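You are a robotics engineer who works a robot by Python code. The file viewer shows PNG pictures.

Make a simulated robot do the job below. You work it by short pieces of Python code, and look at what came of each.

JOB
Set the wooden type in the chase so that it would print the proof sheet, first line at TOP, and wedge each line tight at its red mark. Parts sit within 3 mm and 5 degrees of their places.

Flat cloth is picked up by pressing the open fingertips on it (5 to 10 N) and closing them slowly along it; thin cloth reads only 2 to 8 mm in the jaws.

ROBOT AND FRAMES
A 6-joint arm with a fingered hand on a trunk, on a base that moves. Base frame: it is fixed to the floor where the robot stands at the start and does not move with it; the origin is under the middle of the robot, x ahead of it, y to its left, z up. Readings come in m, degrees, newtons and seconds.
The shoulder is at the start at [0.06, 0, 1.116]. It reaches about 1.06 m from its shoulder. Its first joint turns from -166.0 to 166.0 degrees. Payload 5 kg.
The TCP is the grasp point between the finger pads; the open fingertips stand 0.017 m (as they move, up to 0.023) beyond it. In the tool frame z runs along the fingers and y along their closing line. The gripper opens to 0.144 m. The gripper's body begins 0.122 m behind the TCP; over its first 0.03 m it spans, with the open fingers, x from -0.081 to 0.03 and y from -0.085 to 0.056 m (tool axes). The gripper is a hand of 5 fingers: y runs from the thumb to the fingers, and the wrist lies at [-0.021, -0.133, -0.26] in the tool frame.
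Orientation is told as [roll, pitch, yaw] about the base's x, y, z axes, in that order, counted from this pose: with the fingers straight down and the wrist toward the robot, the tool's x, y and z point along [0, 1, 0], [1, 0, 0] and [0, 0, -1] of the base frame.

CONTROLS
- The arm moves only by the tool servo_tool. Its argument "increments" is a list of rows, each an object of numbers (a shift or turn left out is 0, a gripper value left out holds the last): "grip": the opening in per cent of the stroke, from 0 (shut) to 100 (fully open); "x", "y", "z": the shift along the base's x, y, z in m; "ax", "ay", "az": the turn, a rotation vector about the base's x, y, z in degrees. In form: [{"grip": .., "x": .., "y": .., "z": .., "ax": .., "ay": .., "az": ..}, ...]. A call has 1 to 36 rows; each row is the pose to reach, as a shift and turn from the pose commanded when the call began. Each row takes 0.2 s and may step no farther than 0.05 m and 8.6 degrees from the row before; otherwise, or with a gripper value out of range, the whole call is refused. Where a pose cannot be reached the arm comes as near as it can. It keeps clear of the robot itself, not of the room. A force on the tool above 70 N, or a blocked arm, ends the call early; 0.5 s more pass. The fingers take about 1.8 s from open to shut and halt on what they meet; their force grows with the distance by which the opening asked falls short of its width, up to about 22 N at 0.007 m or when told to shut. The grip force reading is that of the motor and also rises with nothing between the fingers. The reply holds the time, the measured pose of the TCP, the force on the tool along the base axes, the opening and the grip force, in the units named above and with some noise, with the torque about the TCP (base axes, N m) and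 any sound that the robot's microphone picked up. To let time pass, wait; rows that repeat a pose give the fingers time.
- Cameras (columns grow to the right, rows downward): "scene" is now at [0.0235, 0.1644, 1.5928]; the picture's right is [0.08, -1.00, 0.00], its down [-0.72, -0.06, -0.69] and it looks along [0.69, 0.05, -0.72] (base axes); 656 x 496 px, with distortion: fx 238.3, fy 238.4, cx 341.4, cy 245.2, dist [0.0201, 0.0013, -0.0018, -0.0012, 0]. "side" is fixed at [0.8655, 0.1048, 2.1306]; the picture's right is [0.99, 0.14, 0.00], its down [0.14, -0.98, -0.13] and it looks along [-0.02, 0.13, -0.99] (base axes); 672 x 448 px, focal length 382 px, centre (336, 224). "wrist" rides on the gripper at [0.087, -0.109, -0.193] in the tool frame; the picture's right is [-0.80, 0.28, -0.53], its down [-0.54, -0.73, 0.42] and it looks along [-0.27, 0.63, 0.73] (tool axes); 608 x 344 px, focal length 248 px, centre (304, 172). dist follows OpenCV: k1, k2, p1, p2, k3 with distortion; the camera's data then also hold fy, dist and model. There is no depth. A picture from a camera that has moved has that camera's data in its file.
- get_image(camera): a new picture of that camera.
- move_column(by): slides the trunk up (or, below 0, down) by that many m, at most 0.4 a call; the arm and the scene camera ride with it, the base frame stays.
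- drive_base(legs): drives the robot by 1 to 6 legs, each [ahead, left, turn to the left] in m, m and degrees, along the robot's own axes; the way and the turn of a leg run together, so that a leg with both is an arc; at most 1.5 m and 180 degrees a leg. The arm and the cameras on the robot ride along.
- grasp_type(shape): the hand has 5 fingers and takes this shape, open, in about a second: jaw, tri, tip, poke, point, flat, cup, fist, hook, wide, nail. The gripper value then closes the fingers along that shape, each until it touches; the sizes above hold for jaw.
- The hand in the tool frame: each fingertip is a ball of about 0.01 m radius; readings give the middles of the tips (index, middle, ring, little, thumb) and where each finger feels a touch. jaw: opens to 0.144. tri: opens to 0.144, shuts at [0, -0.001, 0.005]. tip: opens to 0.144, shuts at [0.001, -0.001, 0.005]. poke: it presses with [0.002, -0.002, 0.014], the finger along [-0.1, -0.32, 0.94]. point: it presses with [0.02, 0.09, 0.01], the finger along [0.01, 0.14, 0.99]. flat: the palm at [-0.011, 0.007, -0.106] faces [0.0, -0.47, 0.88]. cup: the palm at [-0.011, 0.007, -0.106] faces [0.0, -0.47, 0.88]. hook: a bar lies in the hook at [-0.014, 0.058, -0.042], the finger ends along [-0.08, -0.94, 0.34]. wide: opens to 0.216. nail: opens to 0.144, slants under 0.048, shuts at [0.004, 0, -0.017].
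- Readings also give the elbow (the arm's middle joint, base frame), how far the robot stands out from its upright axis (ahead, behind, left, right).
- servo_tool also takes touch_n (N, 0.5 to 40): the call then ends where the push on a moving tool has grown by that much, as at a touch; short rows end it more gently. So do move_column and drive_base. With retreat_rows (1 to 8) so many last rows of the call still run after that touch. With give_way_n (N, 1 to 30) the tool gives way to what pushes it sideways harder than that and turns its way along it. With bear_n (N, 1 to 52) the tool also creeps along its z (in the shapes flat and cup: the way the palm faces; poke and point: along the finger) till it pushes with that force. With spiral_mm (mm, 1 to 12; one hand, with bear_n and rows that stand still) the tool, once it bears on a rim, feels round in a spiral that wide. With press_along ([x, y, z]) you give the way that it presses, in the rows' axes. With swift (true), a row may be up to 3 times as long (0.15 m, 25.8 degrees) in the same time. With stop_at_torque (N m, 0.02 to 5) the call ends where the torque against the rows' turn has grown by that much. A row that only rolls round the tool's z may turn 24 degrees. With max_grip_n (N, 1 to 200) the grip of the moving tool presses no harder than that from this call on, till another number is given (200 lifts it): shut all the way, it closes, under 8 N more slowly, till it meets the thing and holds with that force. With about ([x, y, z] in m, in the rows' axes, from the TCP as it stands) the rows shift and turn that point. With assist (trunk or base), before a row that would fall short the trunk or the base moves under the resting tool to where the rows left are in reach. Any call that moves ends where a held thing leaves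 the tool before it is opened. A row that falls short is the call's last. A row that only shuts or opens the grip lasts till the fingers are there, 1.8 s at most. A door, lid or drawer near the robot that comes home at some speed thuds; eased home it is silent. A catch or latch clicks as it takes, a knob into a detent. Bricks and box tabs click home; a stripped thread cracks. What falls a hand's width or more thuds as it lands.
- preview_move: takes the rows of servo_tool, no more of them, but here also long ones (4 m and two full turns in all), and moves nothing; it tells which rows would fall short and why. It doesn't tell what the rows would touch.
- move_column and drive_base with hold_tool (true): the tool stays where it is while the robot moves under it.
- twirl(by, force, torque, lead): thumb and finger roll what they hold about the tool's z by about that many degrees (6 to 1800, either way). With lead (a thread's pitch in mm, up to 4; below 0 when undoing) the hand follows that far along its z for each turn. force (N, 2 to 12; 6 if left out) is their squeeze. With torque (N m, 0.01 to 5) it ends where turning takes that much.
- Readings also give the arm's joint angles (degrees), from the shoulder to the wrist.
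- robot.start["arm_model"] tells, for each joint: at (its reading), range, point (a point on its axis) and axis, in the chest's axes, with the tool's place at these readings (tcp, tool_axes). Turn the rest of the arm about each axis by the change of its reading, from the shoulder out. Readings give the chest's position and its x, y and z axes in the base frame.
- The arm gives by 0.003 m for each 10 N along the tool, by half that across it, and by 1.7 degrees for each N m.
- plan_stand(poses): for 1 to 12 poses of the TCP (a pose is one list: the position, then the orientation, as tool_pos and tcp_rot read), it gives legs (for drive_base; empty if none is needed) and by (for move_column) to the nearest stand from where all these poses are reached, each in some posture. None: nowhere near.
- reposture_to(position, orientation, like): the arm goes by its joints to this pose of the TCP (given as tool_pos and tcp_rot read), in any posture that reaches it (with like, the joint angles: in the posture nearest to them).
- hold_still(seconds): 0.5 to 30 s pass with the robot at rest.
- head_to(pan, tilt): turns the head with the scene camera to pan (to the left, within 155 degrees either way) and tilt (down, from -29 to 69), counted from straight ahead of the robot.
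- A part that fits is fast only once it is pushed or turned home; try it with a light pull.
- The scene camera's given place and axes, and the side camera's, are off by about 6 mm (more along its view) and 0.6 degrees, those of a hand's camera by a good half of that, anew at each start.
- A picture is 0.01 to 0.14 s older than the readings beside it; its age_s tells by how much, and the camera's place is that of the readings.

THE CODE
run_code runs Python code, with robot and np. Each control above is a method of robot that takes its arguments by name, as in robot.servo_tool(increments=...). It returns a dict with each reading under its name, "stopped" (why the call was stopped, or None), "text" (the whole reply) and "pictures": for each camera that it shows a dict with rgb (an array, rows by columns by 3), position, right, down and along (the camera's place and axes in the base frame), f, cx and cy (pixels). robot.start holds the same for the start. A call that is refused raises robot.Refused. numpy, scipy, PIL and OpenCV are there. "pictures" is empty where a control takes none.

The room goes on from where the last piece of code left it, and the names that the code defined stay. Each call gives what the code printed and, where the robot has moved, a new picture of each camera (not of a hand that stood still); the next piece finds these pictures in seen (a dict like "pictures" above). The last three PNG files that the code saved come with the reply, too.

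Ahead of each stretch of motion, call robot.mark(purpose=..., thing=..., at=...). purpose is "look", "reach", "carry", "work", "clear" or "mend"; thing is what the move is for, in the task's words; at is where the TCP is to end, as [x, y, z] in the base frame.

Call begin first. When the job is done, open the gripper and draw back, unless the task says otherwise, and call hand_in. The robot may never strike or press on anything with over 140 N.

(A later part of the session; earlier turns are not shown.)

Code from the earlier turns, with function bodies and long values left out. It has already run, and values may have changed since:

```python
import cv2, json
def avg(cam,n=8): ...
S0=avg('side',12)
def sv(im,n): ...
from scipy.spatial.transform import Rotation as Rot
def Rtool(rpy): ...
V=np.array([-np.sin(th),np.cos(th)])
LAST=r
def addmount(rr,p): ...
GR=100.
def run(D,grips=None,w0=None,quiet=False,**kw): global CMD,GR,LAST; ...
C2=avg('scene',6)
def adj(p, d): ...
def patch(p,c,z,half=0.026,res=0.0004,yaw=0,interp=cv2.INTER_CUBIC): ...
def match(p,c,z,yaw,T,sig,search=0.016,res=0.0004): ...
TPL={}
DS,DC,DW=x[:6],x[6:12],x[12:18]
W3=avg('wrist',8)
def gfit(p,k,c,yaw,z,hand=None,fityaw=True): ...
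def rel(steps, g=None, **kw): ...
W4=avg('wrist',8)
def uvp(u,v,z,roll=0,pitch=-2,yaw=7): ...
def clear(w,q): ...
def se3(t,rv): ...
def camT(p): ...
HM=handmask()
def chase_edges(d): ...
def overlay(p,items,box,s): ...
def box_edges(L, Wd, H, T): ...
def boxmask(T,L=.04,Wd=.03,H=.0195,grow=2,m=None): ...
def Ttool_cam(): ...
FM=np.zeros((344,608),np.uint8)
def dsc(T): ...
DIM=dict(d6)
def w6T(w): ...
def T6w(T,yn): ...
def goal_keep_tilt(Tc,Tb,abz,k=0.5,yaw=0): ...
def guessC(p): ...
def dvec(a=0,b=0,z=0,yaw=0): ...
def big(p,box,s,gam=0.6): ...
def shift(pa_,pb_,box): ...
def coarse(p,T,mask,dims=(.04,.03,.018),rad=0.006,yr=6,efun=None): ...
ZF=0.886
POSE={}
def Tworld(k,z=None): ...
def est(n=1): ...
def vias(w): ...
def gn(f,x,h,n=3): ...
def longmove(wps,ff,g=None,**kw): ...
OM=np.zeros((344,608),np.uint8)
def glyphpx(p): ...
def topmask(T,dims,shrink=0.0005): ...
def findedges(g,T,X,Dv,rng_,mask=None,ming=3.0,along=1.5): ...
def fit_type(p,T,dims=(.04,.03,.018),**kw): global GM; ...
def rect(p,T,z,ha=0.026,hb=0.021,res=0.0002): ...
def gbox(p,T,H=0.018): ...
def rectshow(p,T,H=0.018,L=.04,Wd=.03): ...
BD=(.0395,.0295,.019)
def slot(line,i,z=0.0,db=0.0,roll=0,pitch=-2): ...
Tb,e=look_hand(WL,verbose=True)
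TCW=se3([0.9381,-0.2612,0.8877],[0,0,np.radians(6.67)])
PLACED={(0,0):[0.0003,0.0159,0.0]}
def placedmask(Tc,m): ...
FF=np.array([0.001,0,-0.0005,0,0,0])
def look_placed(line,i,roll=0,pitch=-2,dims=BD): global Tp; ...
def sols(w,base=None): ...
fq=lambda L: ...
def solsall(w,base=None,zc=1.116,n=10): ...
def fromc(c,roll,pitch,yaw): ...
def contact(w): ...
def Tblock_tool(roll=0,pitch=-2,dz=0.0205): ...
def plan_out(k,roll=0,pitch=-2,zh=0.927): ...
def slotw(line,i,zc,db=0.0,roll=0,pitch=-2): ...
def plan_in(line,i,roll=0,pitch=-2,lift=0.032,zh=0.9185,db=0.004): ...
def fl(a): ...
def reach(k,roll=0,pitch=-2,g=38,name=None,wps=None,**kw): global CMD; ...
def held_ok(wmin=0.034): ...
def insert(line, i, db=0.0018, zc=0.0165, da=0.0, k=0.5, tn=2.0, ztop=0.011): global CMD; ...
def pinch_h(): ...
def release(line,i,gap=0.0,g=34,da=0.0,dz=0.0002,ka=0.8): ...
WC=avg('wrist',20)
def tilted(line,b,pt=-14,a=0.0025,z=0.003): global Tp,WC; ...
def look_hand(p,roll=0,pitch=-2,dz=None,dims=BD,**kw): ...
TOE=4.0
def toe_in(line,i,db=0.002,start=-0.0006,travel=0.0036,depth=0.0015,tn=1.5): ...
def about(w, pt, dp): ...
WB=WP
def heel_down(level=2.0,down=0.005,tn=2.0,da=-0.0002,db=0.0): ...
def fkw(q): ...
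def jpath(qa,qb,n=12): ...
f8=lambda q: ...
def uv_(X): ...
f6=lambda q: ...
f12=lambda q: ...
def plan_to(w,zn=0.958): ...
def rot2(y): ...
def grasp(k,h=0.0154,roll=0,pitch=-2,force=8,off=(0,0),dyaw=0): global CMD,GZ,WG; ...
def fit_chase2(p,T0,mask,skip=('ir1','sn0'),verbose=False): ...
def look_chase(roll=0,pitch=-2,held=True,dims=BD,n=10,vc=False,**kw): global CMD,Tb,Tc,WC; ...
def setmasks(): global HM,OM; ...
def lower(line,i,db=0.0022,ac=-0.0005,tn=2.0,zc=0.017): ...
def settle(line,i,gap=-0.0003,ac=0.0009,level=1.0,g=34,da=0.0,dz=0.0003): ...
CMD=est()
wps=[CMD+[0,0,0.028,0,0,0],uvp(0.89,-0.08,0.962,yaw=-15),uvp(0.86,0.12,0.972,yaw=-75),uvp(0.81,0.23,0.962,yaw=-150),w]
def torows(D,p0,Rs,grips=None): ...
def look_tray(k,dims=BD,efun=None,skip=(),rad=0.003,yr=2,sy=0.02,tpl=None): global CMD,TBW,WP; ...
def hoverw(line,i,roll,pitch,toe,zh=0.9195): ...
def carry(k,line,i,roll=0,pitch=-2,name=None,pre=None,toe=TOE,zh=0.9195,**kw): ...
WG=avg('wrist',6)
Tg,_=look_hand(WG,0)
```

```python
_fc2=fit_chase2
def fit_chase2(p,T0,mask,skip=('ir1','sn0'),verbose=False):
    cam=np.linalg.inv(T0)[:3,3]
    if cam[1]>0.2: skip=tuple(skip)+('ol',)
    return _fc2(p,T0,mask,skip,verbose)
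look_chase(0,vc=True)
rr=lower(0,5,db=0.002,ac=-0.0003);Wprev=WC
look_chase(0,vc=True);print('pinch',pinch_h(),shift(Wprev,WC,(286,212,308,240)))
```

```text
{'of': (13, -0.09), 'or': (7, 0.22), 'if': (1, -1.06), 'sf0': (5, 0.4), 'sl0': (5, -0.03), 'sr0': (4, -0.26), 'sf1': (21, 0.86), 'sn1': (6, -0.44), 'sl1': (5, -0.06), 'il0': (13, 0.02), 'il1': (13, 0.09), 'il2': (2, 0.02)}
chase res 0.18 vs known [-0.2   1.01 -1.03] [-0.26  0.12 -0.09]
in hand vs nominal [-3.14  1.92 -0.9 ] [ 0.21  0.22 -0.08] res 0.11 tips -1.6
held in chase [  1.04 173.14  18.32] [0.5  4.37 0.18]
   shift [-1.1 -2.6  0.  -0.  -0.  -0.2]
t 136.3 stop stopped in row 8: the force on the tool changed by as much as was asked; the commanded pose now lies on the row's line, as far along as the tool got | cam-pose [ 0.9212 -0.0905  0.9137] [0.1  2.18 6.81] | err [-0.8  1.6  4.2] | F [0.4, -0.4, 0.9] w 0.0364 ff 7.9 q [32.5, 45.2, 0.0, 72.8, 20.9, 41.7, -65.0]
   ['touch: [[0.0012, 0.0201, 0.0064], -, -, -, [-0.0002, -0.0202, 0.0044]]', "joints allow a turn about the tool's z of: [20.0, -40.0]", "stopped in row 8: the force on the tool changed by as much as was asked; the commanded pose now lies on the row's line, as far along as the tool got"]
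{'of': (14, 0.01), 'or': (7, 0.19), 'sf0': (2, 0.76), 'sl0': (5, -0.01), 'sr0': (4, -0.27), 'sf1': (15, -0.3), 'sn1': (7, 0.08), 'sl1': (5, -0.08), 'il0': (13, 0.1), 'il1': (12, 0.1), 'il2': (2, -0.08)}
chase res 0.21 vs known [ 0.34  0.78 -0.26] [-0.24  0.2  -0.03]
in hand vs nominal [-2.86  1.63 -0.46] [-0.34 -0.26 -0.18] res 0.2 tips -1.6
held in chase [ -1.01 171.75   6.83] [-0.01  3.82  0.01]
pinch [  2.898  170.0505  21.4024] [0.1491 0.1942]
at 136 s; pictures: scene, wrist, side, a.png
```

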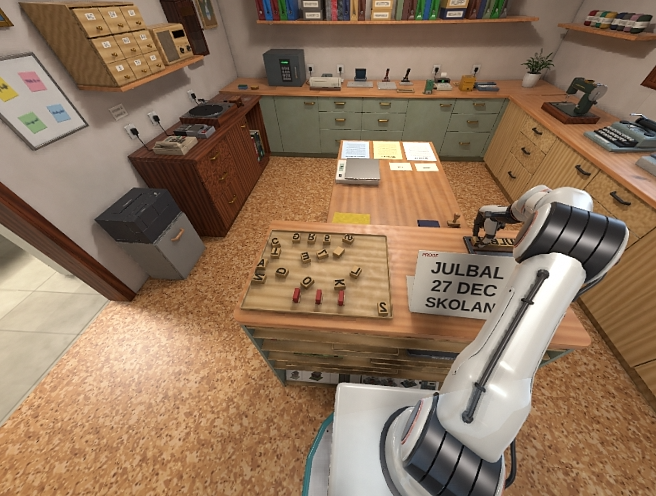

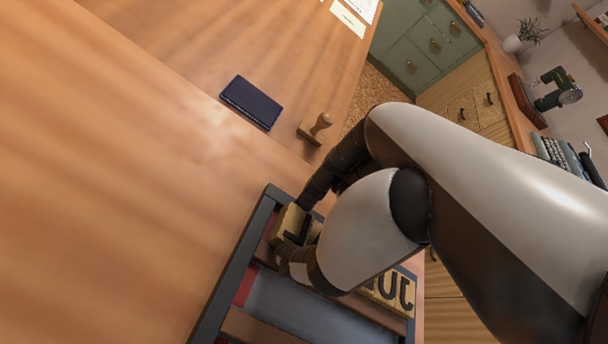

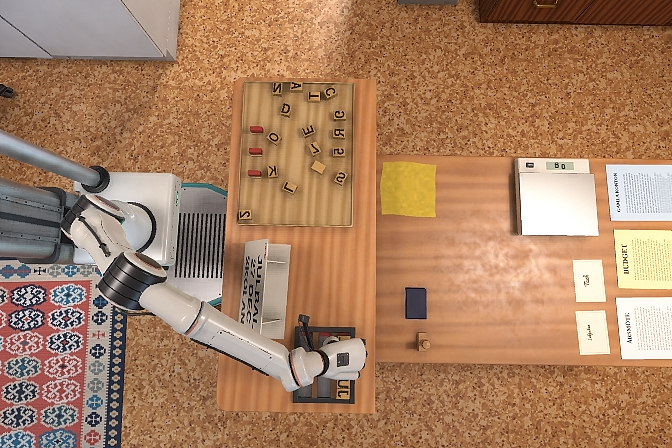

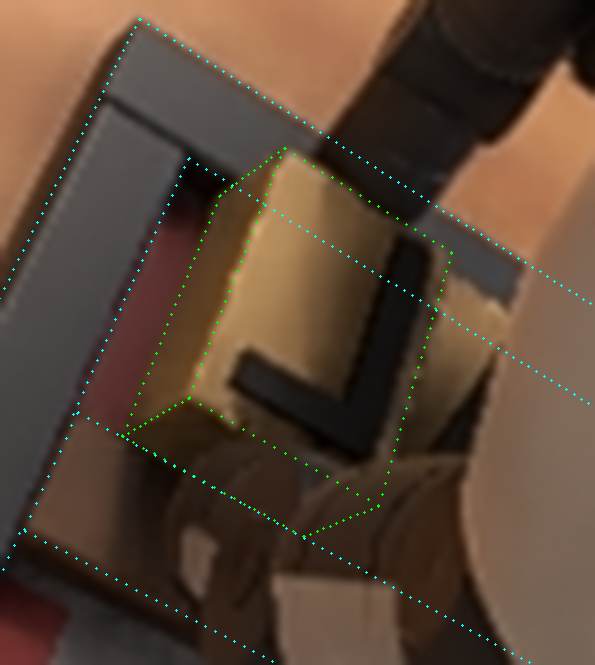

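```python
def settle(line,i,gap=-0.0003,ac=0.0006,level=1.5,g=34,da=0.0,dz=0.0003,bgoal=None):
    cur=(np.linalg.inv(Tc)@Tb)[:3,3];b0=bgoal or (PLACED[line,i-1][1]+0.03 if i else 0.015)+gap
    s_=min(0,b0-cur[1]);a=float(np.clip(ac-(cur[0]+0.058*line),-0.001,0.002));print('   slide %.1f, across %.1f'%(s_*1e3,a*1e3))
    Tw=w6T(CMD)@np.linalg.inv(Ttool_cam())@Tb;pt=(Tw@np.r_[.028,0,0,1])[:3]
    st=((0,1,.5),(1,1,1)) if s_>-0.0045 else ((0,1,.3),(.5,1,.7),(1,1,1))
    D=[about(CMD,pt,-level*l)+dvec(a*fa,s_*fb,dz) for l,fa,fb in st]
    D.append(D[-1]);D.append(D[-1]+dvec(da))
    return run(np.array(D),[0]*(len(D)-1)+[g])
rr=settle(0,5,bgoal=0.1650)
PLACED[0,4][1]=0.1355
look_placed(0,5,0)
```

```text
slide -6.8, across 1.6
t 138.6 stop None | cam-pose [ 0.9231 -0.0989  0.9123] [0.02 0.69 6.46] | err [-0.1 -1.2 -1. ] | F [-0.5, -0.1, 0.4] w 0.0504 ff 0.1 q [33.2, 45.2, 0.0, 73.3, 24.1, 40.3, -67.5]
   ['mean force: [-0.22, 0.04, 0.19]', "joints allow a turn about the tool's z of: [10.0, -40.0]"]
chase res 0.16 vs known [-0.16 -0.18 -0.61] [-0.24  0.21 -0.01]
{'tx1': (4, -0.14), 'ty1': (26, 0.29), 'by1': (26, -0.19), 'v11': (8, 0.07), 'tx-1': (2, 0.08), 'v-11': (12, -0.04)}
placed 0 5 [  0.53 164.99  -0.71] [-0.05 -0.04  1.2 ] res 0.18
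at 139 s; pictures: scene, wrist, side, a.png
```

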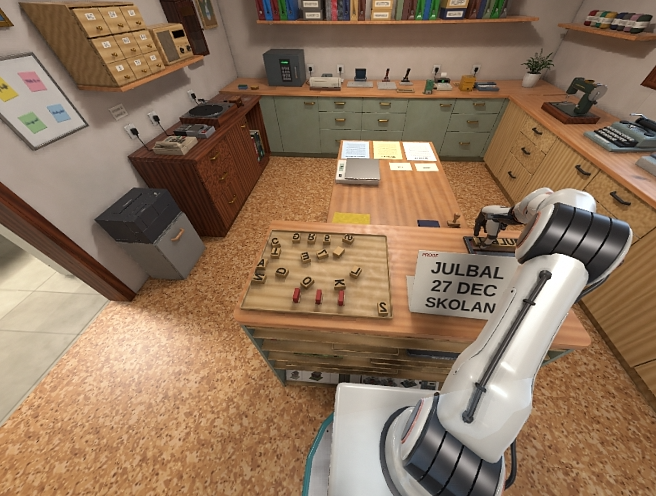

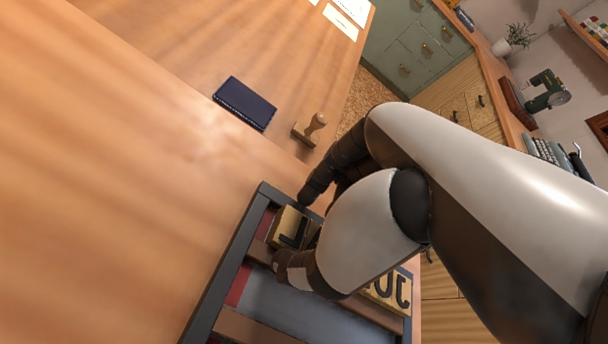

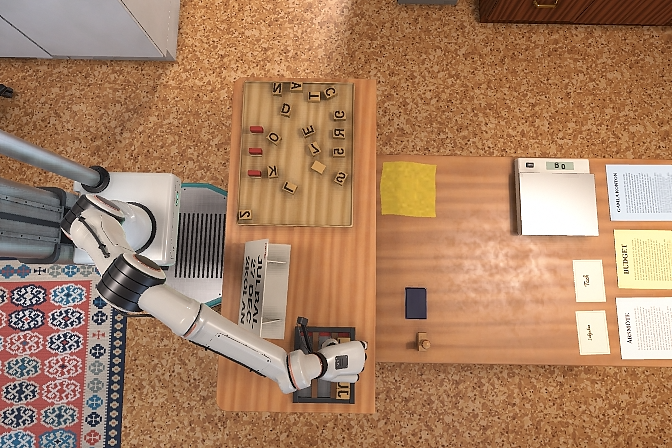

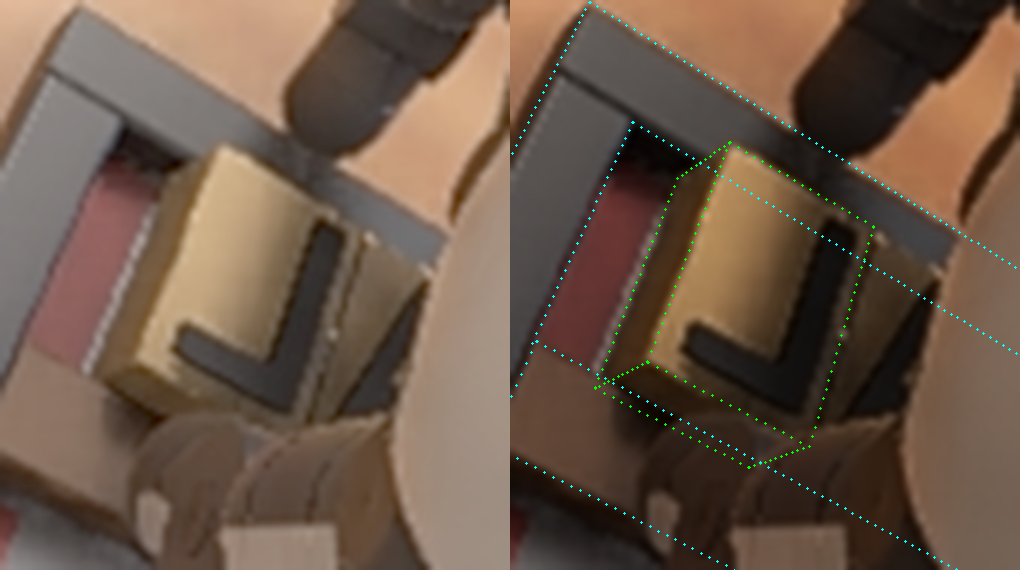

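```python
for i in range(5): PLACED[0,i][1]=0.0151+0.03*i
# the 2 from earlier close pictures
for p in(W3,W4,WB):
    Tcam=camT(adj(p,DW));T0=np.linalg.inv(Tcam)@Tworld('2')
    try:
        T=coarse(p,T0,OM,BD,rad=0.005,yr=4);T,e=fit_type(p,T,BD,mask=OM,sig=(.003,.003,1e-5,.002,.002,.06));Tw=Tcam@T;print(uv_(Tw[:3,3]),dsc(Tw),e)
    except Exception as ex: print(ex)
c,sc=POSE['2'][:2],0
sv(np.hstack([patch(adj(S0,DS),POSE['2'][:2],0.906,0.045,0.0002,7)[0],patch(adj(C2,DC),POSE['2'][:2],0.906,0.045,0.0002,7)[0]]),'a.png');print(uv_(POSE['2']))
for roll in(0,-10):
    w=fromc(np.r_[POSE['2'][:2],0.902],roll,-2,-81);s=sols(w);print(fq(s),clear(w,s[0]) if s else '')
    w=fromc(np.r_[slotw(1,0,.907)[:2],0.907],roll,-2,-83.35);s=sols(w);print(fq(s),clear(w,s[0]) if s else '')
```

```text
[0.5768 0.1925] (array([549.01, 261.31, 886.  ]), array([ 0.  , -0.01, 12.69])) 0.15777233323241155
[0.5774 0.1935] (array([549.49, 262.38, 886.  ]), array([-0.01, -0.02, 12.41])) 0.12694223474088118
[0.5782 0.1926] (array([550.39, 261.63, 886.  ]), array([0.  , 0.  , 6.64])) 0.1524468941966348
[0.5772 0.1916]
[[-32, 9, 132, -59, 78, 122]] (np.float64(0.09421177848396167), 'fing')
[[30, 51, 64, -60, 61, 68]] (np.float64(0.10033565601145245), 'arm3')
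[[-29, 15, 125, -56, 85, 108]] (np.float64(0.08540141052192453), 'hand')
[[28, 60, 48, -65, 78, 53]] (np.float64(0.10261260718147636), 'arm3')
at 139 s; pictures: a.png
```

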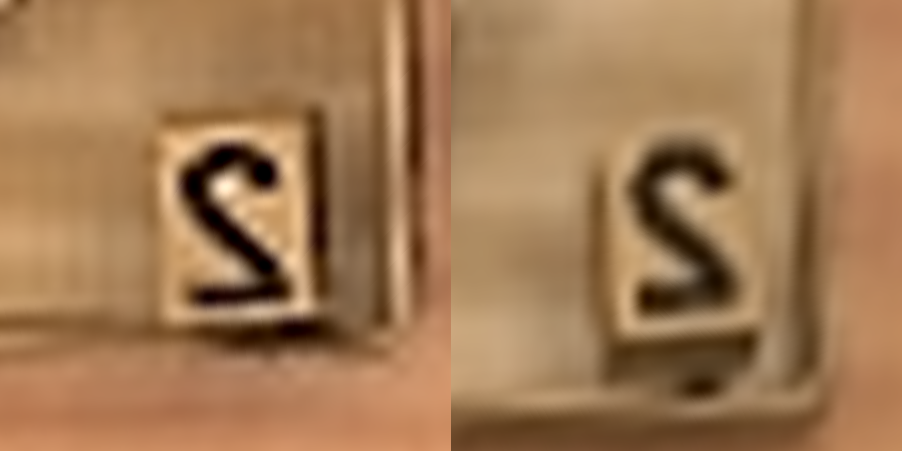

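```python
POSE['2']=np.array([0.5495,0.2615,11.0]);CMD=est()
w=fromc(np.r_[POSE['2'][:2],0.927],0,-2,-79)
wps=[CMD+[0,0,0.028,0,0,0],uvp(0.885,-0.07,0.962,yaw=0),uvp(0.83,0.15,0.972,yaw=-35),uvp(0.66,0.225,0.96,yaw=-70),w]
reach('2',g=27,wps=wps)
look_tray('2',yr=4,sy=0.04)
```

```text
rows 22 ikerr 0.0001 clear 0.042 fing qend [-33.   6. 132. -60.  81. 117.] min|q6| 17.0
t 144.2 stop None | cam-pose [0.5501 0.2637 0.9326] [  0.11  -2.23 -78.66] | err [-0.4  1.8  1.3] | F [0.4, -0.1, 0.0] w 0.0393 ff 0.1 q [-32.3, 5.6, 0.0, 132.0, -60.1, 80.3, 117.1]
   ["joints allow a turn about the tool's z of: [120.0, -40.0]"]
   real-wanted [ 0.6  1.   0.2  0.1 -0.3  0.3]
2 seen at [ 0.55    0.2597 11.9282] change [ 0.5 -1.8  0.9] res 0.27
at 144 s; pictures: scene, wrist, side, a.png
```

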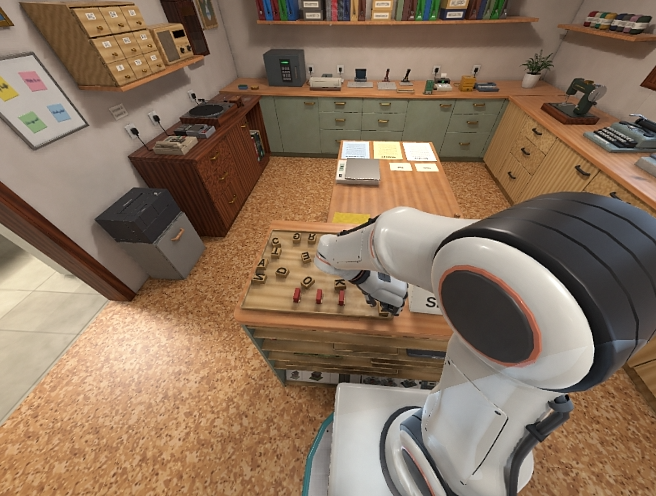

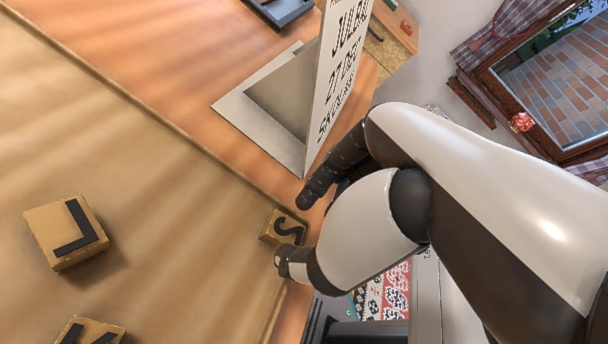

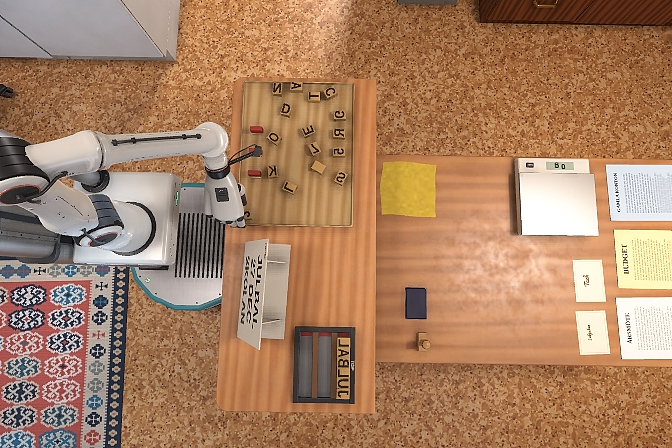

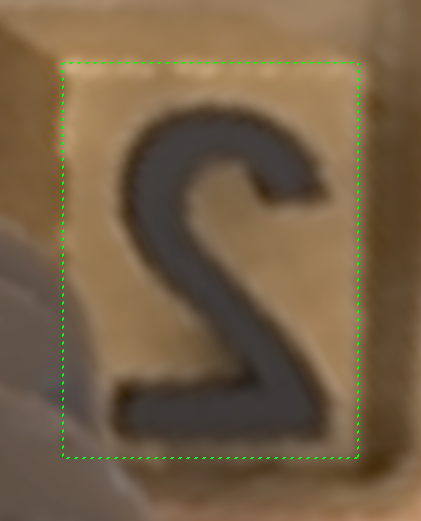

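```python
print(LAST['fingertips'][0],LAST['fingertips'][4])
y=POSE['2'][2]-90
def at2(o,h): return fromc(np.r_[POSE['2'][:2]+rot2(y)@[o,0],ZF+h],0,-2,y)
t1=at2(-0.0035,0.026)
D=np.array([CMD+(t1-CMD)*np.r_[.8,.8,.35,.8,.8,.8],t1,at2(-0.0035,0.021),at2(-0.004,0.018),at2(-0.0055,0.0162),at2(-0.0065,0.0150)])
rr=run(D,touch_n=2.5)
WG=avg('wrist',6);sv(big(WG,(255,180,335,280),7),'a.png');print(contact(est())[2]-ZF)
```

```text
[-0.0001, 0.0309, 0.0061] [0.0002, -0.0313, 0.0035]
t 145.9 stop None | cam-pose [0.5471 0.2667 0.9049] [  0.06  -1.95 -77.98] | err [-1.5  0.2 -0.9] | F [0.0, 1.5, 0.8] w 0.0395 ff 0.1 q [-32.8, 8.7, 0.0, 133.1, -59.4, 76.0, 121.2]
   ['touch: [[0.0007, 0.0351, 0.0116], -, -, -, -]', "joints allow a turn about the tool's z of: [110.0, -30.0]"]
0.014209036773437322
at 146 s; pictures: scene, wrist, side, a.png
```

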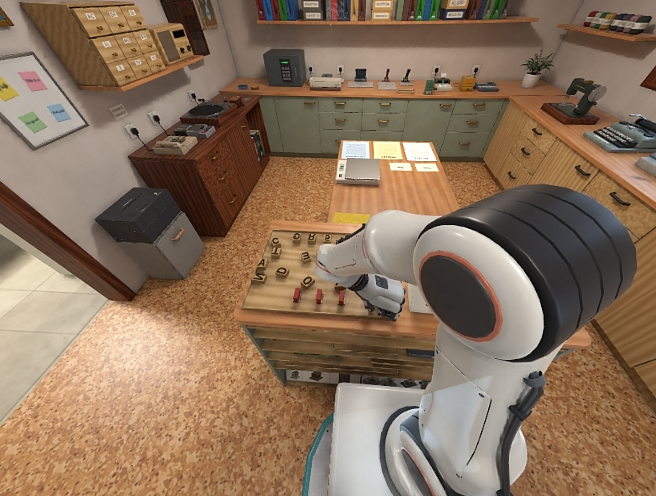

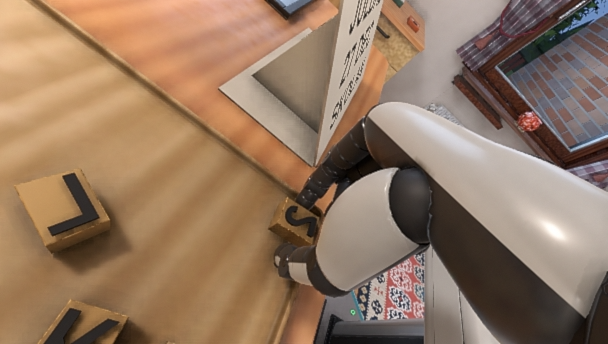

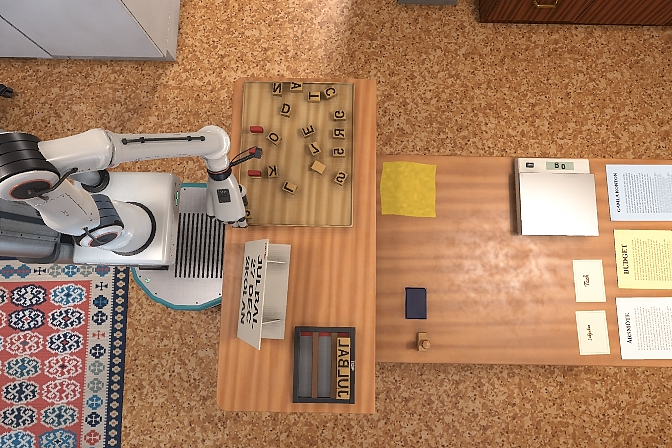

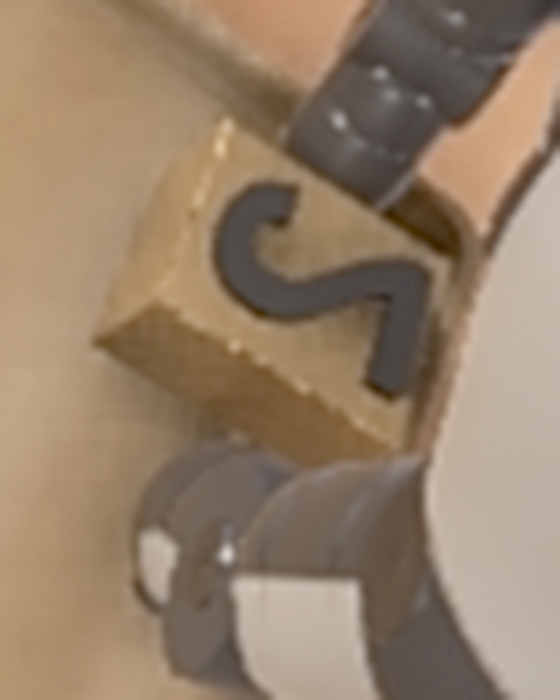

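```python
CMD=est();t=CMD+np.r_[rot2(y)@[0.0,0.001],0.0012,0,0,0]
rr=run(np.array([t,t]),[GR,0],max_grip_n=8);print(rr['fingertips'][0],rr['fingertips'][4])
assert 0.022<rr['grip_width']<0.033
CMD=0.5*(est()+t);GZ=contact(CMD)[2]+0.0048;print('h',GZ-0.0048-ZF)
FM2=np.zeros((344,608),np.uint8)
cv2.fillPoly(FM2,[np.array([(291,204),(312,168),(335,138),(380,98),(608,98),(608,344),(276,344),(272,248),(279,238),(288,234),(302,238),(318,238),(320,215),(311,214),(304,214),(295,209)])],1)
def look_hand2(p):
    f=LAST['fingertips'];am=0.7*((f[0][1]+f[4][1])/2-0.00055)
    Tn=Ttool_cam()@Tblock_tool(0,-2,GZ-ZF-0.001)@se3([0,0,0],[0,0,np.pi/2])
    T0=coarse(p,Tn@se3([0,-am,0],[0,0,0]),FM2,BD,rad=0.002,yr=0)
    T,e=fit_type(p,T0,BD,mask=FM2,sig=(.002,.0007,.0005,.006,.008,.025),prior=Tn@se3([0,-am,0],[0,0,0]),verbose=True)
    print('in hand vs nominal',*dsc(np.linalg.inv(Tn)@T),'res',round(e,2),'tips %.1f'%(am*1e3));return T,np.linalg.inv(Tn)@T
WG=avg('wrist',8);Tg,dn=look_hand2(WG)
sv(overlay(WG,[(Tg,box_edges(*BD,Tg),(0,255,0))],(255,185,335,270),8),'a.png')
```

```text
t 147.1 stop None | cam-pose [0.5492 0.2654 0.9058] [ -0.01  -1.97 -78.08] | err [ 1.2 -1.1 -0.4] | F [-0.7, 0.1, 0.2] w 0.0273 ff 7.6 q [-32.6, 8.7, 0.0, 132.9, -59.4, 76.0, 120.9]
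   ['touch: [[0.0004, 0.0141, 0.0047], -, -, -, [0.0005, -0.0161, 0.0037]]', "joints allow a turn about the tool's z of: [110.0, -30.0]"]
[0.0012, 0.0233, 0.0044] [-0.0005, -0.0253, 0.0043]
h 0.015298825606819721
{'tx1': (15, -0.27), 'ty1': (6, 0.3), 'bx1': (18, -0.44), 'by1': (7, -0.11), 'v11': (12, -0.19), 'v1-1': (10, -0.21), 'tx-1': (2, 0.6), 'ty-1': (13, -0.18)}
in hand vs nominal [ 0.67  2.39 -0.02] [-0.23  0.42  1.68] res 0.24 tips -1.1
at 147 s; pictures: scene, wrist, side, a.png
```

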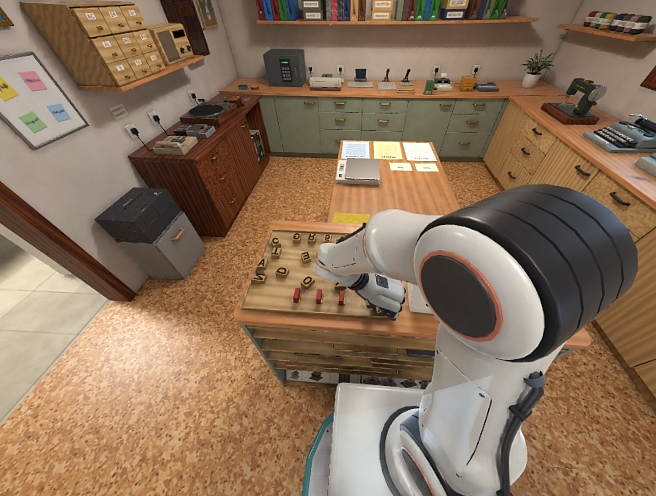

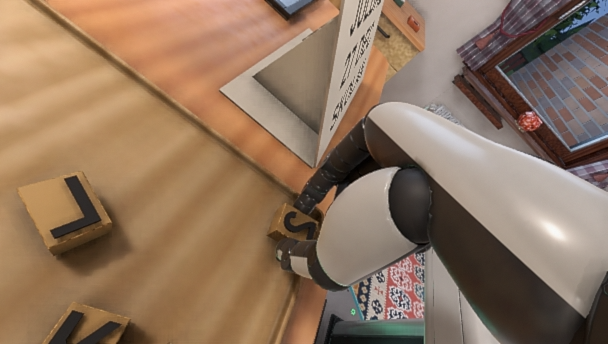

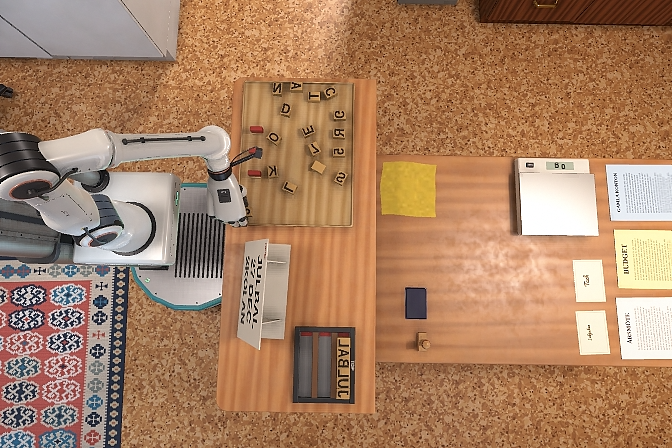

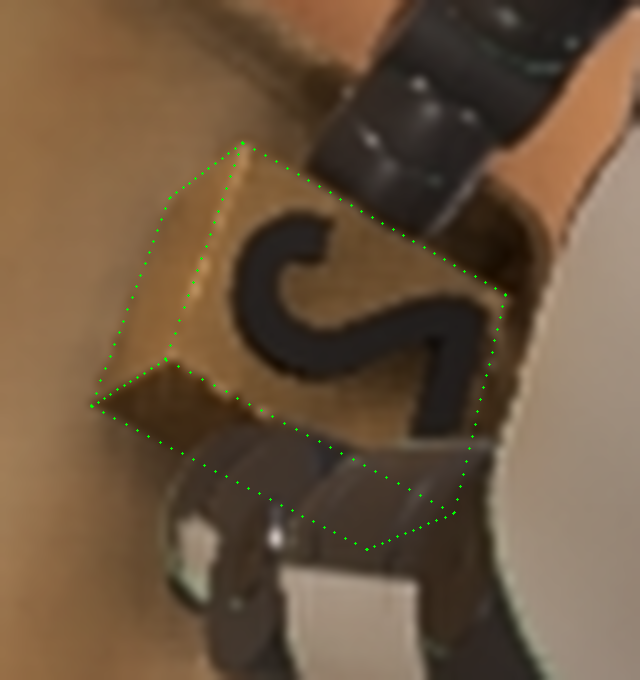

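```python
def pose_for(Tblk_cam,G):
    # tool pose (6) that puts the held thing at G in the chase
    T=TCW@G@np.linalg.inv(Tblk_cam)@Ttool_cam();return T
G=se3([-0.058-0.0005,0.020,0.0185],[0,np.radians(4),0])
w=T6w(pose_for(Tg,G),-83);print(w)
robot.mark(purpose='carry',thing='type 2',at=fl(w-[0,0,.012,0,0,0]))
wps=[CMD+[0,0,0.032,0,0,0],uvp(0.68,0.22,0.96,yaw=-79),uvp(0.845,0.13,0.972,yaw=-80),uvp(0.86,-0.12,0.965,roll=-3,yaw=-83),w+dvec(0,0.035,0.022),w]
longmove(wps,FF)
def look_chase2(held=True):
    global WC,Tc,Tb,CMD
    WC=avg('wrist',10);CMD=est()
    T0=np.linalg.inv(w6T(CMD)@np.linalg.inv(Ttool_cam()))@TCW
    m=placedmask(T0,boxmask(Tg,H=.022,m=HM))
    Tc,e,x=_fc2(WC,T0,m,('ol','of'),True);print('chase res %.2f'%e,'vs known',np.round(x[:3]*1e3,2),np.round(np.degrees(x[3:]),2))
    if held:
        Tb,_=look_hand2(WC);print('held in chase',*dsc(np.linalg.inv(Tc)@Tb))
        sv(overlay(WC,[(Tb,box_edges(*BD,Tb),(0,255,0)),(Tc,chase_edges(DIM),(0,255,255))],(215,160,345,300),7),'a.png')
look_chase2()
```

```text
[  0.8784  -0.25     0.9253  -3.5882  -1.8679 -84.8943]
rows 21 ikerr 0.0000 clear 0.055 fing qend [ 29.  54.  57. -62.  70.  61.] min|q6| 70.0
t 152.5 stop None | cam-pose [ 0.879  -0.2499  0.9275] [ -3.83  -1.73 -84.88] | err [1.6 0.1 1.7] | F [-0.4, -0.1, -0.4] w 0.0268 ff 8.3 q [29.0, 54.1, 0.0, 56.2, -61.5, 70.8, 60.2]
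   ['touch: [[-0.0001, 0.014, 0.0058], -, -, -, [0.0011, -0.0158, 0.0038]]', "joints allow a turn about the tool's z of: [20.0, -110.0]"]
   real-wanted [ 0.3  0.2  1.9 -0.3  0.2  0. ]
{'or': (28, 0.02), 'sn0': (40, 0.16), 'sr0': (2, -0.49), 'sf1': (16, -1.12), 'sn1': (16, 0.23), 'ir1': (1, 0.9), 'in': (11, -0.04), 'on': (12, 0.04)}
chase res 0.21 vs known [ 1.55 -0.35 -0.38] [-0.18  0.16  0.1 ]
{'tx1': (19, 0.07), 'ty1': (6, -0.02), 'bx1': (19, -0.11), 'by1': (4, 0.26), 'v11': (12, 0.0), 'v1-1': (12, 0.13), 'tx-1': (3, 0.8), 'ty-1': (8, 0.02)}
in hand vs nominal [1.3  2.36 0.12] [ 0.1  -0.    2.15] res 0.11 tips -0.9
held in chase [-59.21  20.49  20.92] [0.71 3.68 0.39]
at 153 s; pictures: scene, wrist, side, a.png
```

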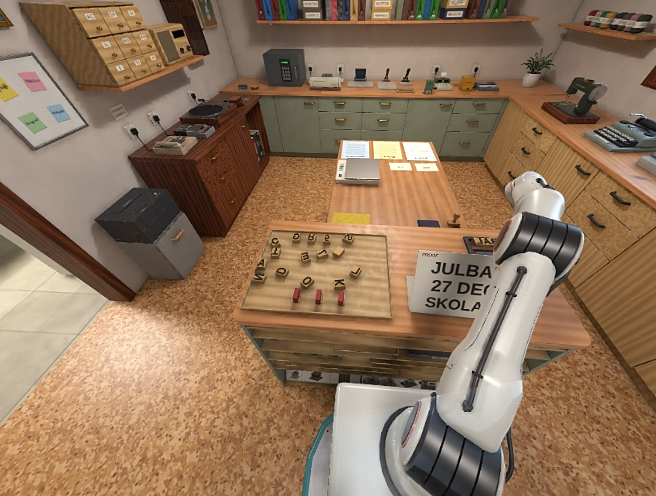

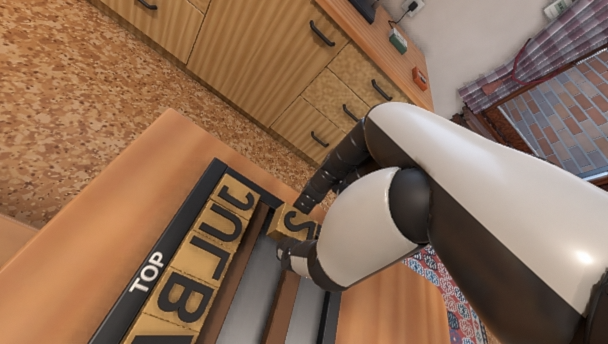

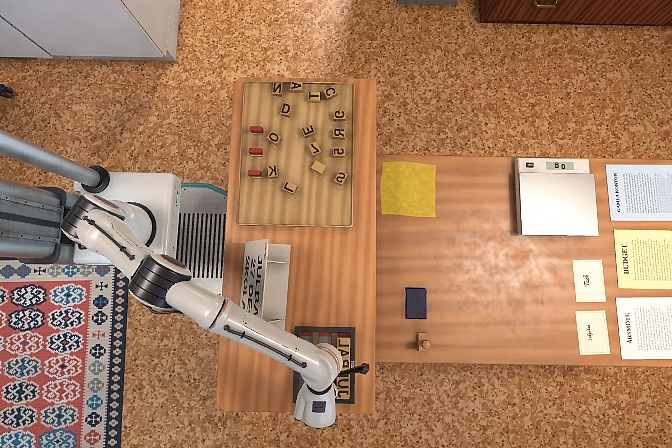

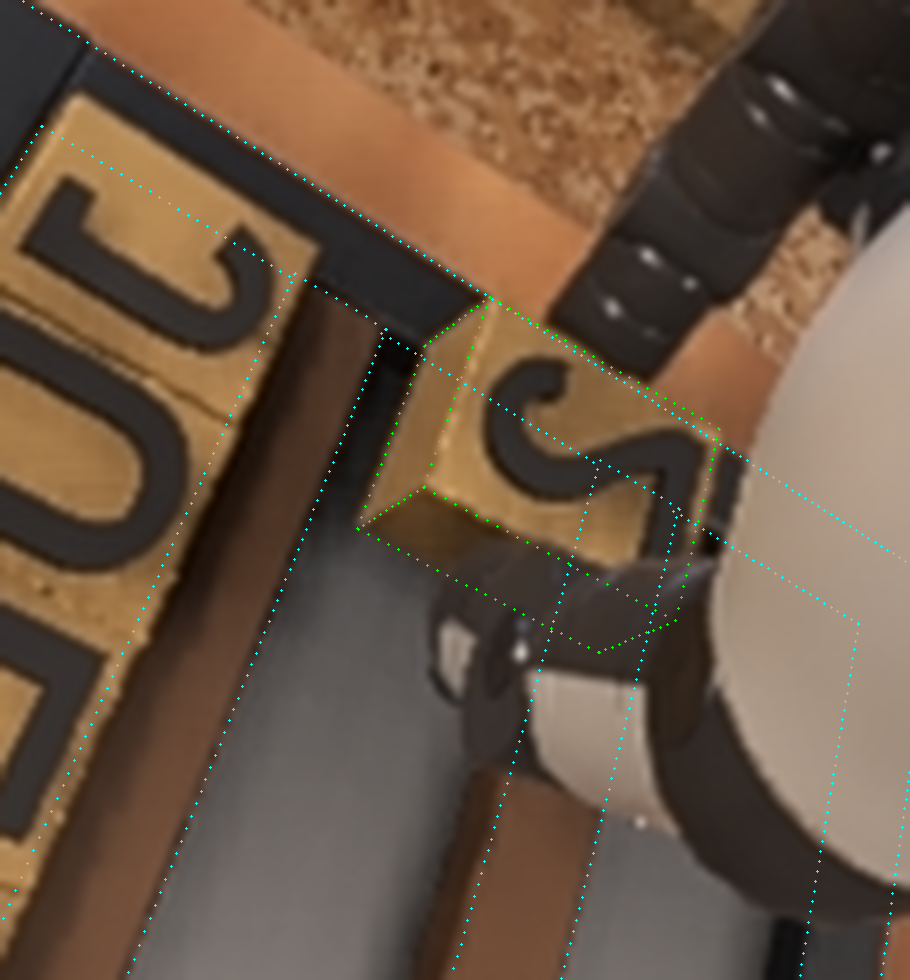

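```python
rr=lower(1,0,db=0.0022,ac=-0.0003);Wprev=WC
look_chase2();print('pinch',pinch_h(),shift(Wprev,WC,(284,208,312,236)))
```

```text
shift [ 1.3 -3.2  0.   0.  -0.  -0.4]
t 154.8 stop stopped in row 8: the force on the tool changed by as much as was asked; the commanded pose now lies on the row's line, as far along as the tool got | cam-pose [ 0.8807 -0.2526  0.9112] [ -3.98  -1.75 -85.36] | err [0.7 0.4 1.1] | F [0.9, 0.6, 0.7] w 0.0267 ff 8.0 q [29.1, 55.9, 0.0, 55.2, -61.7, 70.5, 61.3]
   ['touch: [[0.0014, 0.0148, 0.0074], -, -, -, [0.0009, -0.0166, 0.0044]]', "joints allow a turn about the tool's z of: [20.0, -50.0]", "stopped in row 8: the force on the tool changed by as much as was asked; the commanded pose now lies on the row's line, as far along as the tool got"]
{'or': (29, 0.03), 'sn0': (26, 0.06), 'sr0': (1, -0.27), 'sf1': (5, -1.18), 'sn1': (13, 0.12), 'in': (11, -0.06), 'on': (13, 0.0)}
chase res 0.11 vs known [ 1.49  0.04 -0.59] [-0.21  0.15 -0.02]
{'tx1': (18, -0.28), 'ty1': (6, 0.22), 'bx1': (19, 0.37), 'by1': (6, 0.13), 'v11': (12, 0.16), 'v1-1': (12, 0.26), 'tx-1': (6, 0.22), 'ty-1': (8, -0.55)}
in hand vs nominal [0.85 2.29 0.44] [-0.22  0.9   2.05] res 0.29 tips -1.4
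held in chase [-57.97  17.24   5.58] [ 0.41  4.77 -0.07]
pinch [-57.9662  14.8294  19.449 ] [-0.1961  0.1086]
at 155 s; pictures: scene, wrist, side, a.png
```

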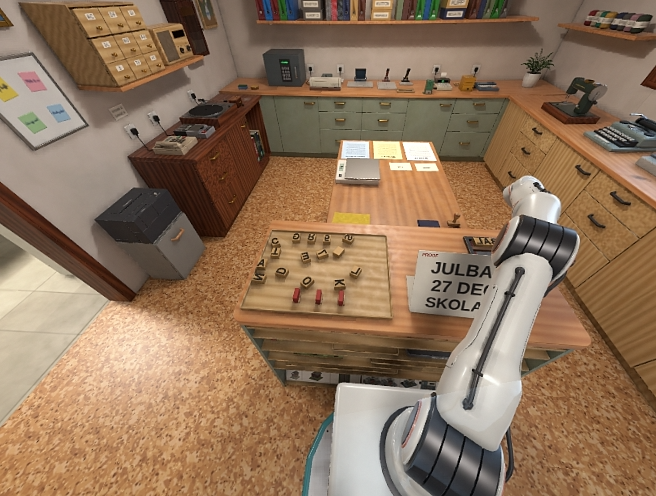

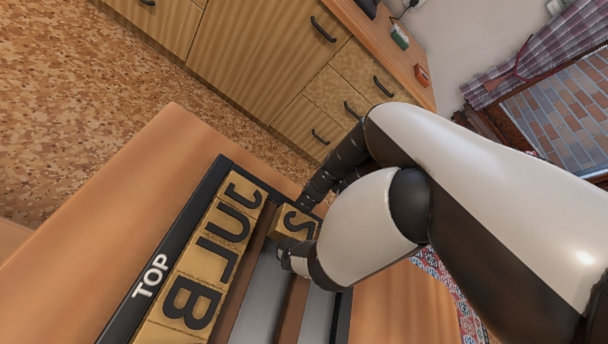

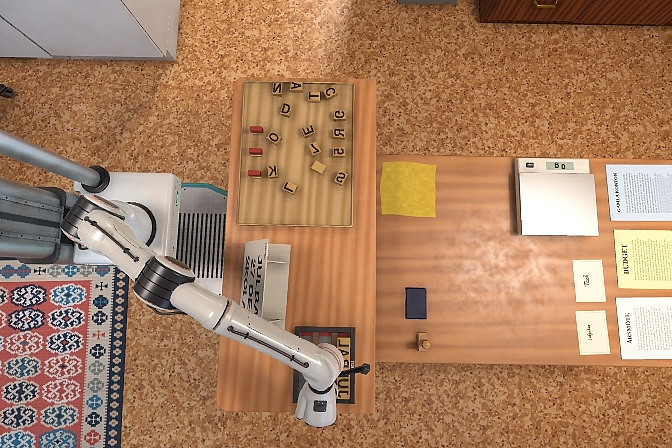

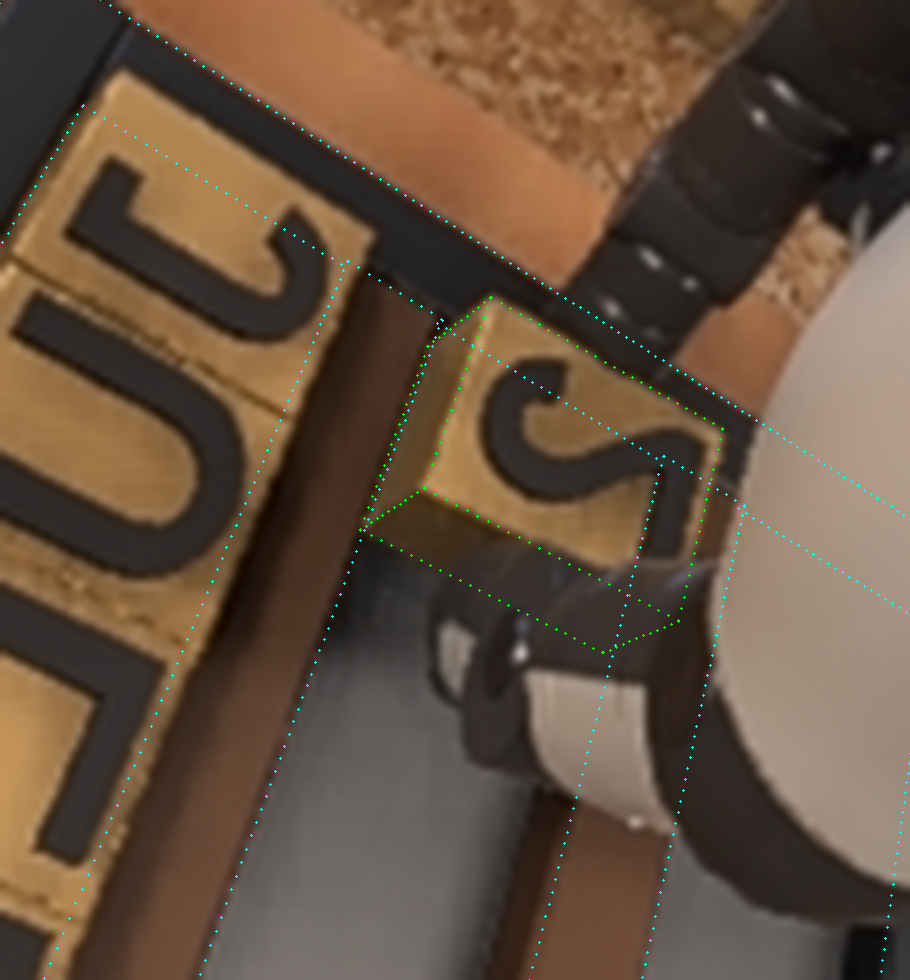

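```python
rr=rel([dvec(0.0002,-0.0012,0.0002),dvec(0.0002,-0.0023,0.0002),dvec(0.0002,-0.0023,0.0002)],g=[0,0,27])
PLACED[1,0]=[-0.058,0.0155,0]
look_chase2(False)
T0=Tc@se3([-0.058,0.0155,-0.001],[0,0,0])
Tp,e=fit_type(WC,T0,BD,mask=FM|OM,sig=(.0008,.002,.0005,.003,.003,.03),skip=('bx1',),verbose=True);print(dsc(np.linalg.inv(Tc)@Tp),e)
sv(np.hstack([big(WC,(245,180,335,275),6),overlay(WC,[(Tp,box_edges(*BD,Tp),(0,255,0)),(Tc,chase_edges(DIM),(0,255,255))],(245,180,335,275),6)]),'a.png')
```

```text
t 156.7 stop None | cam-pose [ 0.88   -0.2541  0.9125] [ -3.96  -1.54 -85.38] | err [-1.1  0.6  0.9] | F [0.4, 0.5, -0.1] w 0.0401 ff 0.1 q [29.3, 56.2, 0.0, 54.6, -61.5, 70.6, 60.9]
   ["joints allow a turn about the tool's z of: [20.0, -50.0]"]
{'or': (27, 0.03), 'sn0': (26, 0.08), 'sr0': (2, -0.12), 'sf1': (7, -1.15), 'sn1': (13, 0.12), 'in': (11, -0.05), 'on': (12, 0.07)}
chase res 0.11 vs known [ 0.83  0.44 -0.26] [-0.19  0.19  0.02]
{'tx1': (2, -0.9), 'ty1': (8, 0.3), 'by1': (8, 0.08), 'v11': (12, 0.01), 'v1-1': (5, -0.58), 'tx-1': (9, 0.14), 'ty-1': (7, -0.5)}
(array([-58.73,  15.21,  -0.56]), array([-0.01,  0.08, -1.8 ])) 0.35670512539116606
at 157 s; pictures: scene, wrist, side, a.png
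```

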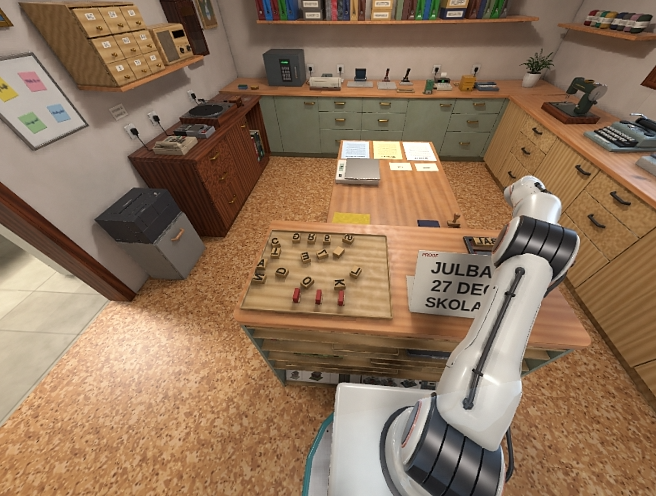

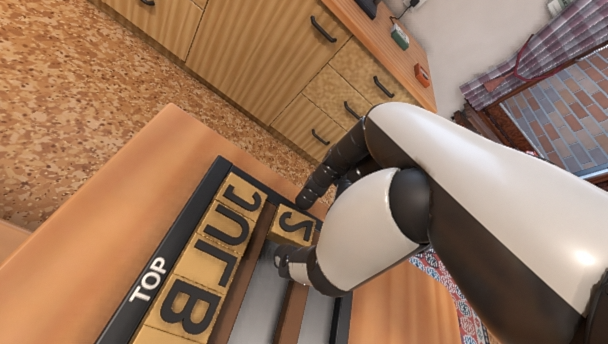

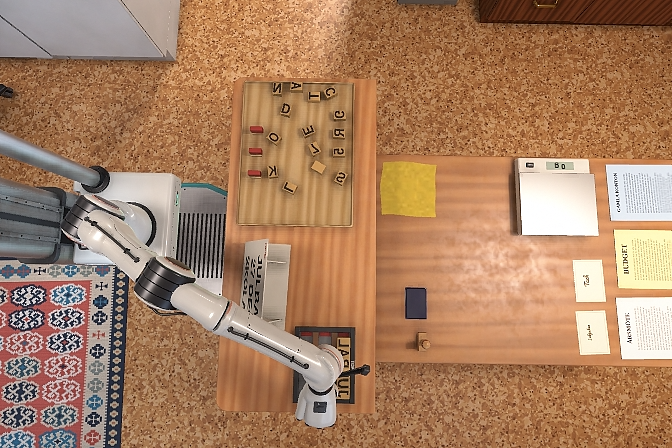

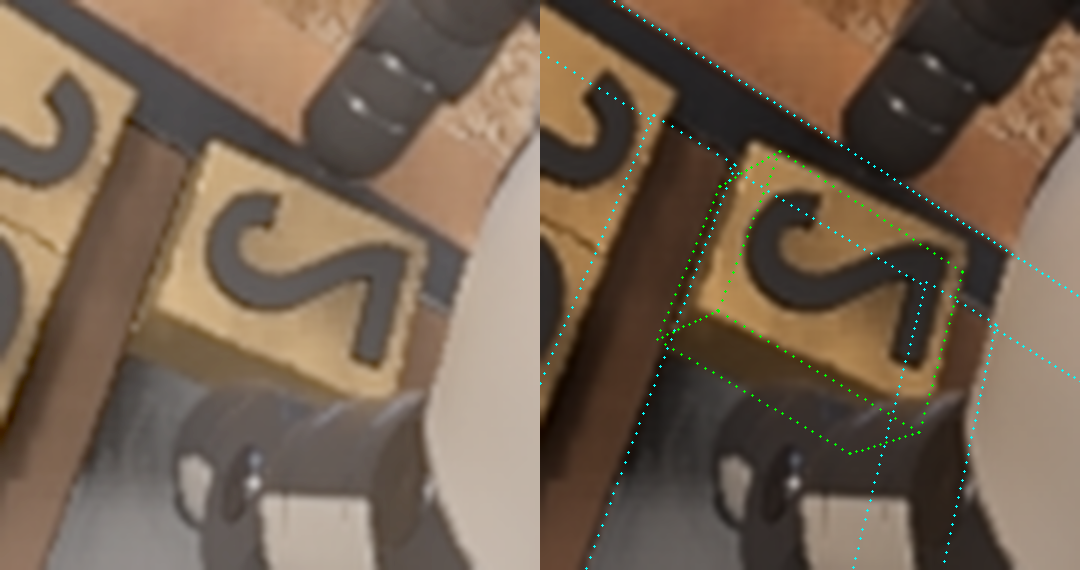

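```python
WC=avg('wrist',20)
for pt in(8,14):
    T0=Tc@se3([-0.060,0.0155,-0.0015+0.02*np.sin(np.radians(pt))],[0,np.radians(pt),0])
    Tp,e=fit_type(WC,T0,BD,mask=OM,sig=(.002,.002,.0005,.03,.1,.04),skip=('bx1',),verbose=True);Q=np.linalg.inv(Tc)@Tp;print(dsc(Q),e)
for nm,x in dict(farbot=[.02,0,0],nearbot=[-.02,0,0],fartop=[.02,0,.019],neartop=[-.02,0,.019]).items(): print(nm,(Q@np.r_[x,1])[:3]*1e3)
for j in(0,4): print('tip',(np.linalg.inv(Tc)@Ttool_cam()@np.r_[LAST['fingertips'][j],1])[:3]*1e3)
sv(np.hstack([big(WC,(255,185,330,265),8),overlay(WC,[(Tp,box_edges(*BD,Tp),(0,255,0)),(Tc,chase_edges(DIM),(0,255,255))],(255,185,330,265),8)]),'a.png')
```

```text
{'tx1': (19, 0.07), 'ty1': (25, 0.14), 'by1': (14, 0.41), 'v11': (9, 0.76), 'v1-1': (12, -0.27), 'tx-1': (11, 0.11), 'ty-1': (24, -0.41), 'v-11': (1, 0.0)}
(array([-60.14,  14.31,   1.94]), array([-1.1 , 15.32, -0.97])) 0.316252625683434
{'tx1': (19, 0.31), 'ty1': (26, 0.16), 'by1': (13, 0.45), 'v11': (12, 0.33), 'v1-1': (12, -0.21), 'tx-1': (11, -0.02), 'ty-1': (10, -0.33)}
(array([-59.36,  15.09,   3.62]), array([-1.48, 15.84, -1.95])) 0.33973735138090405
farbot [-40.1299  14.4385  -1.8387]
nearbot [-78.5896  15.746    9.0765]
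fartop [-34.9331  14.7541  16.434 ]
neartop [-73.3928  16.0616  27.3493]
tip [-58.5748 -17.0711  18.617 ]
tip [-57.1035  44.1521  19.419 ]
at 157 s; pictures: a.png
```

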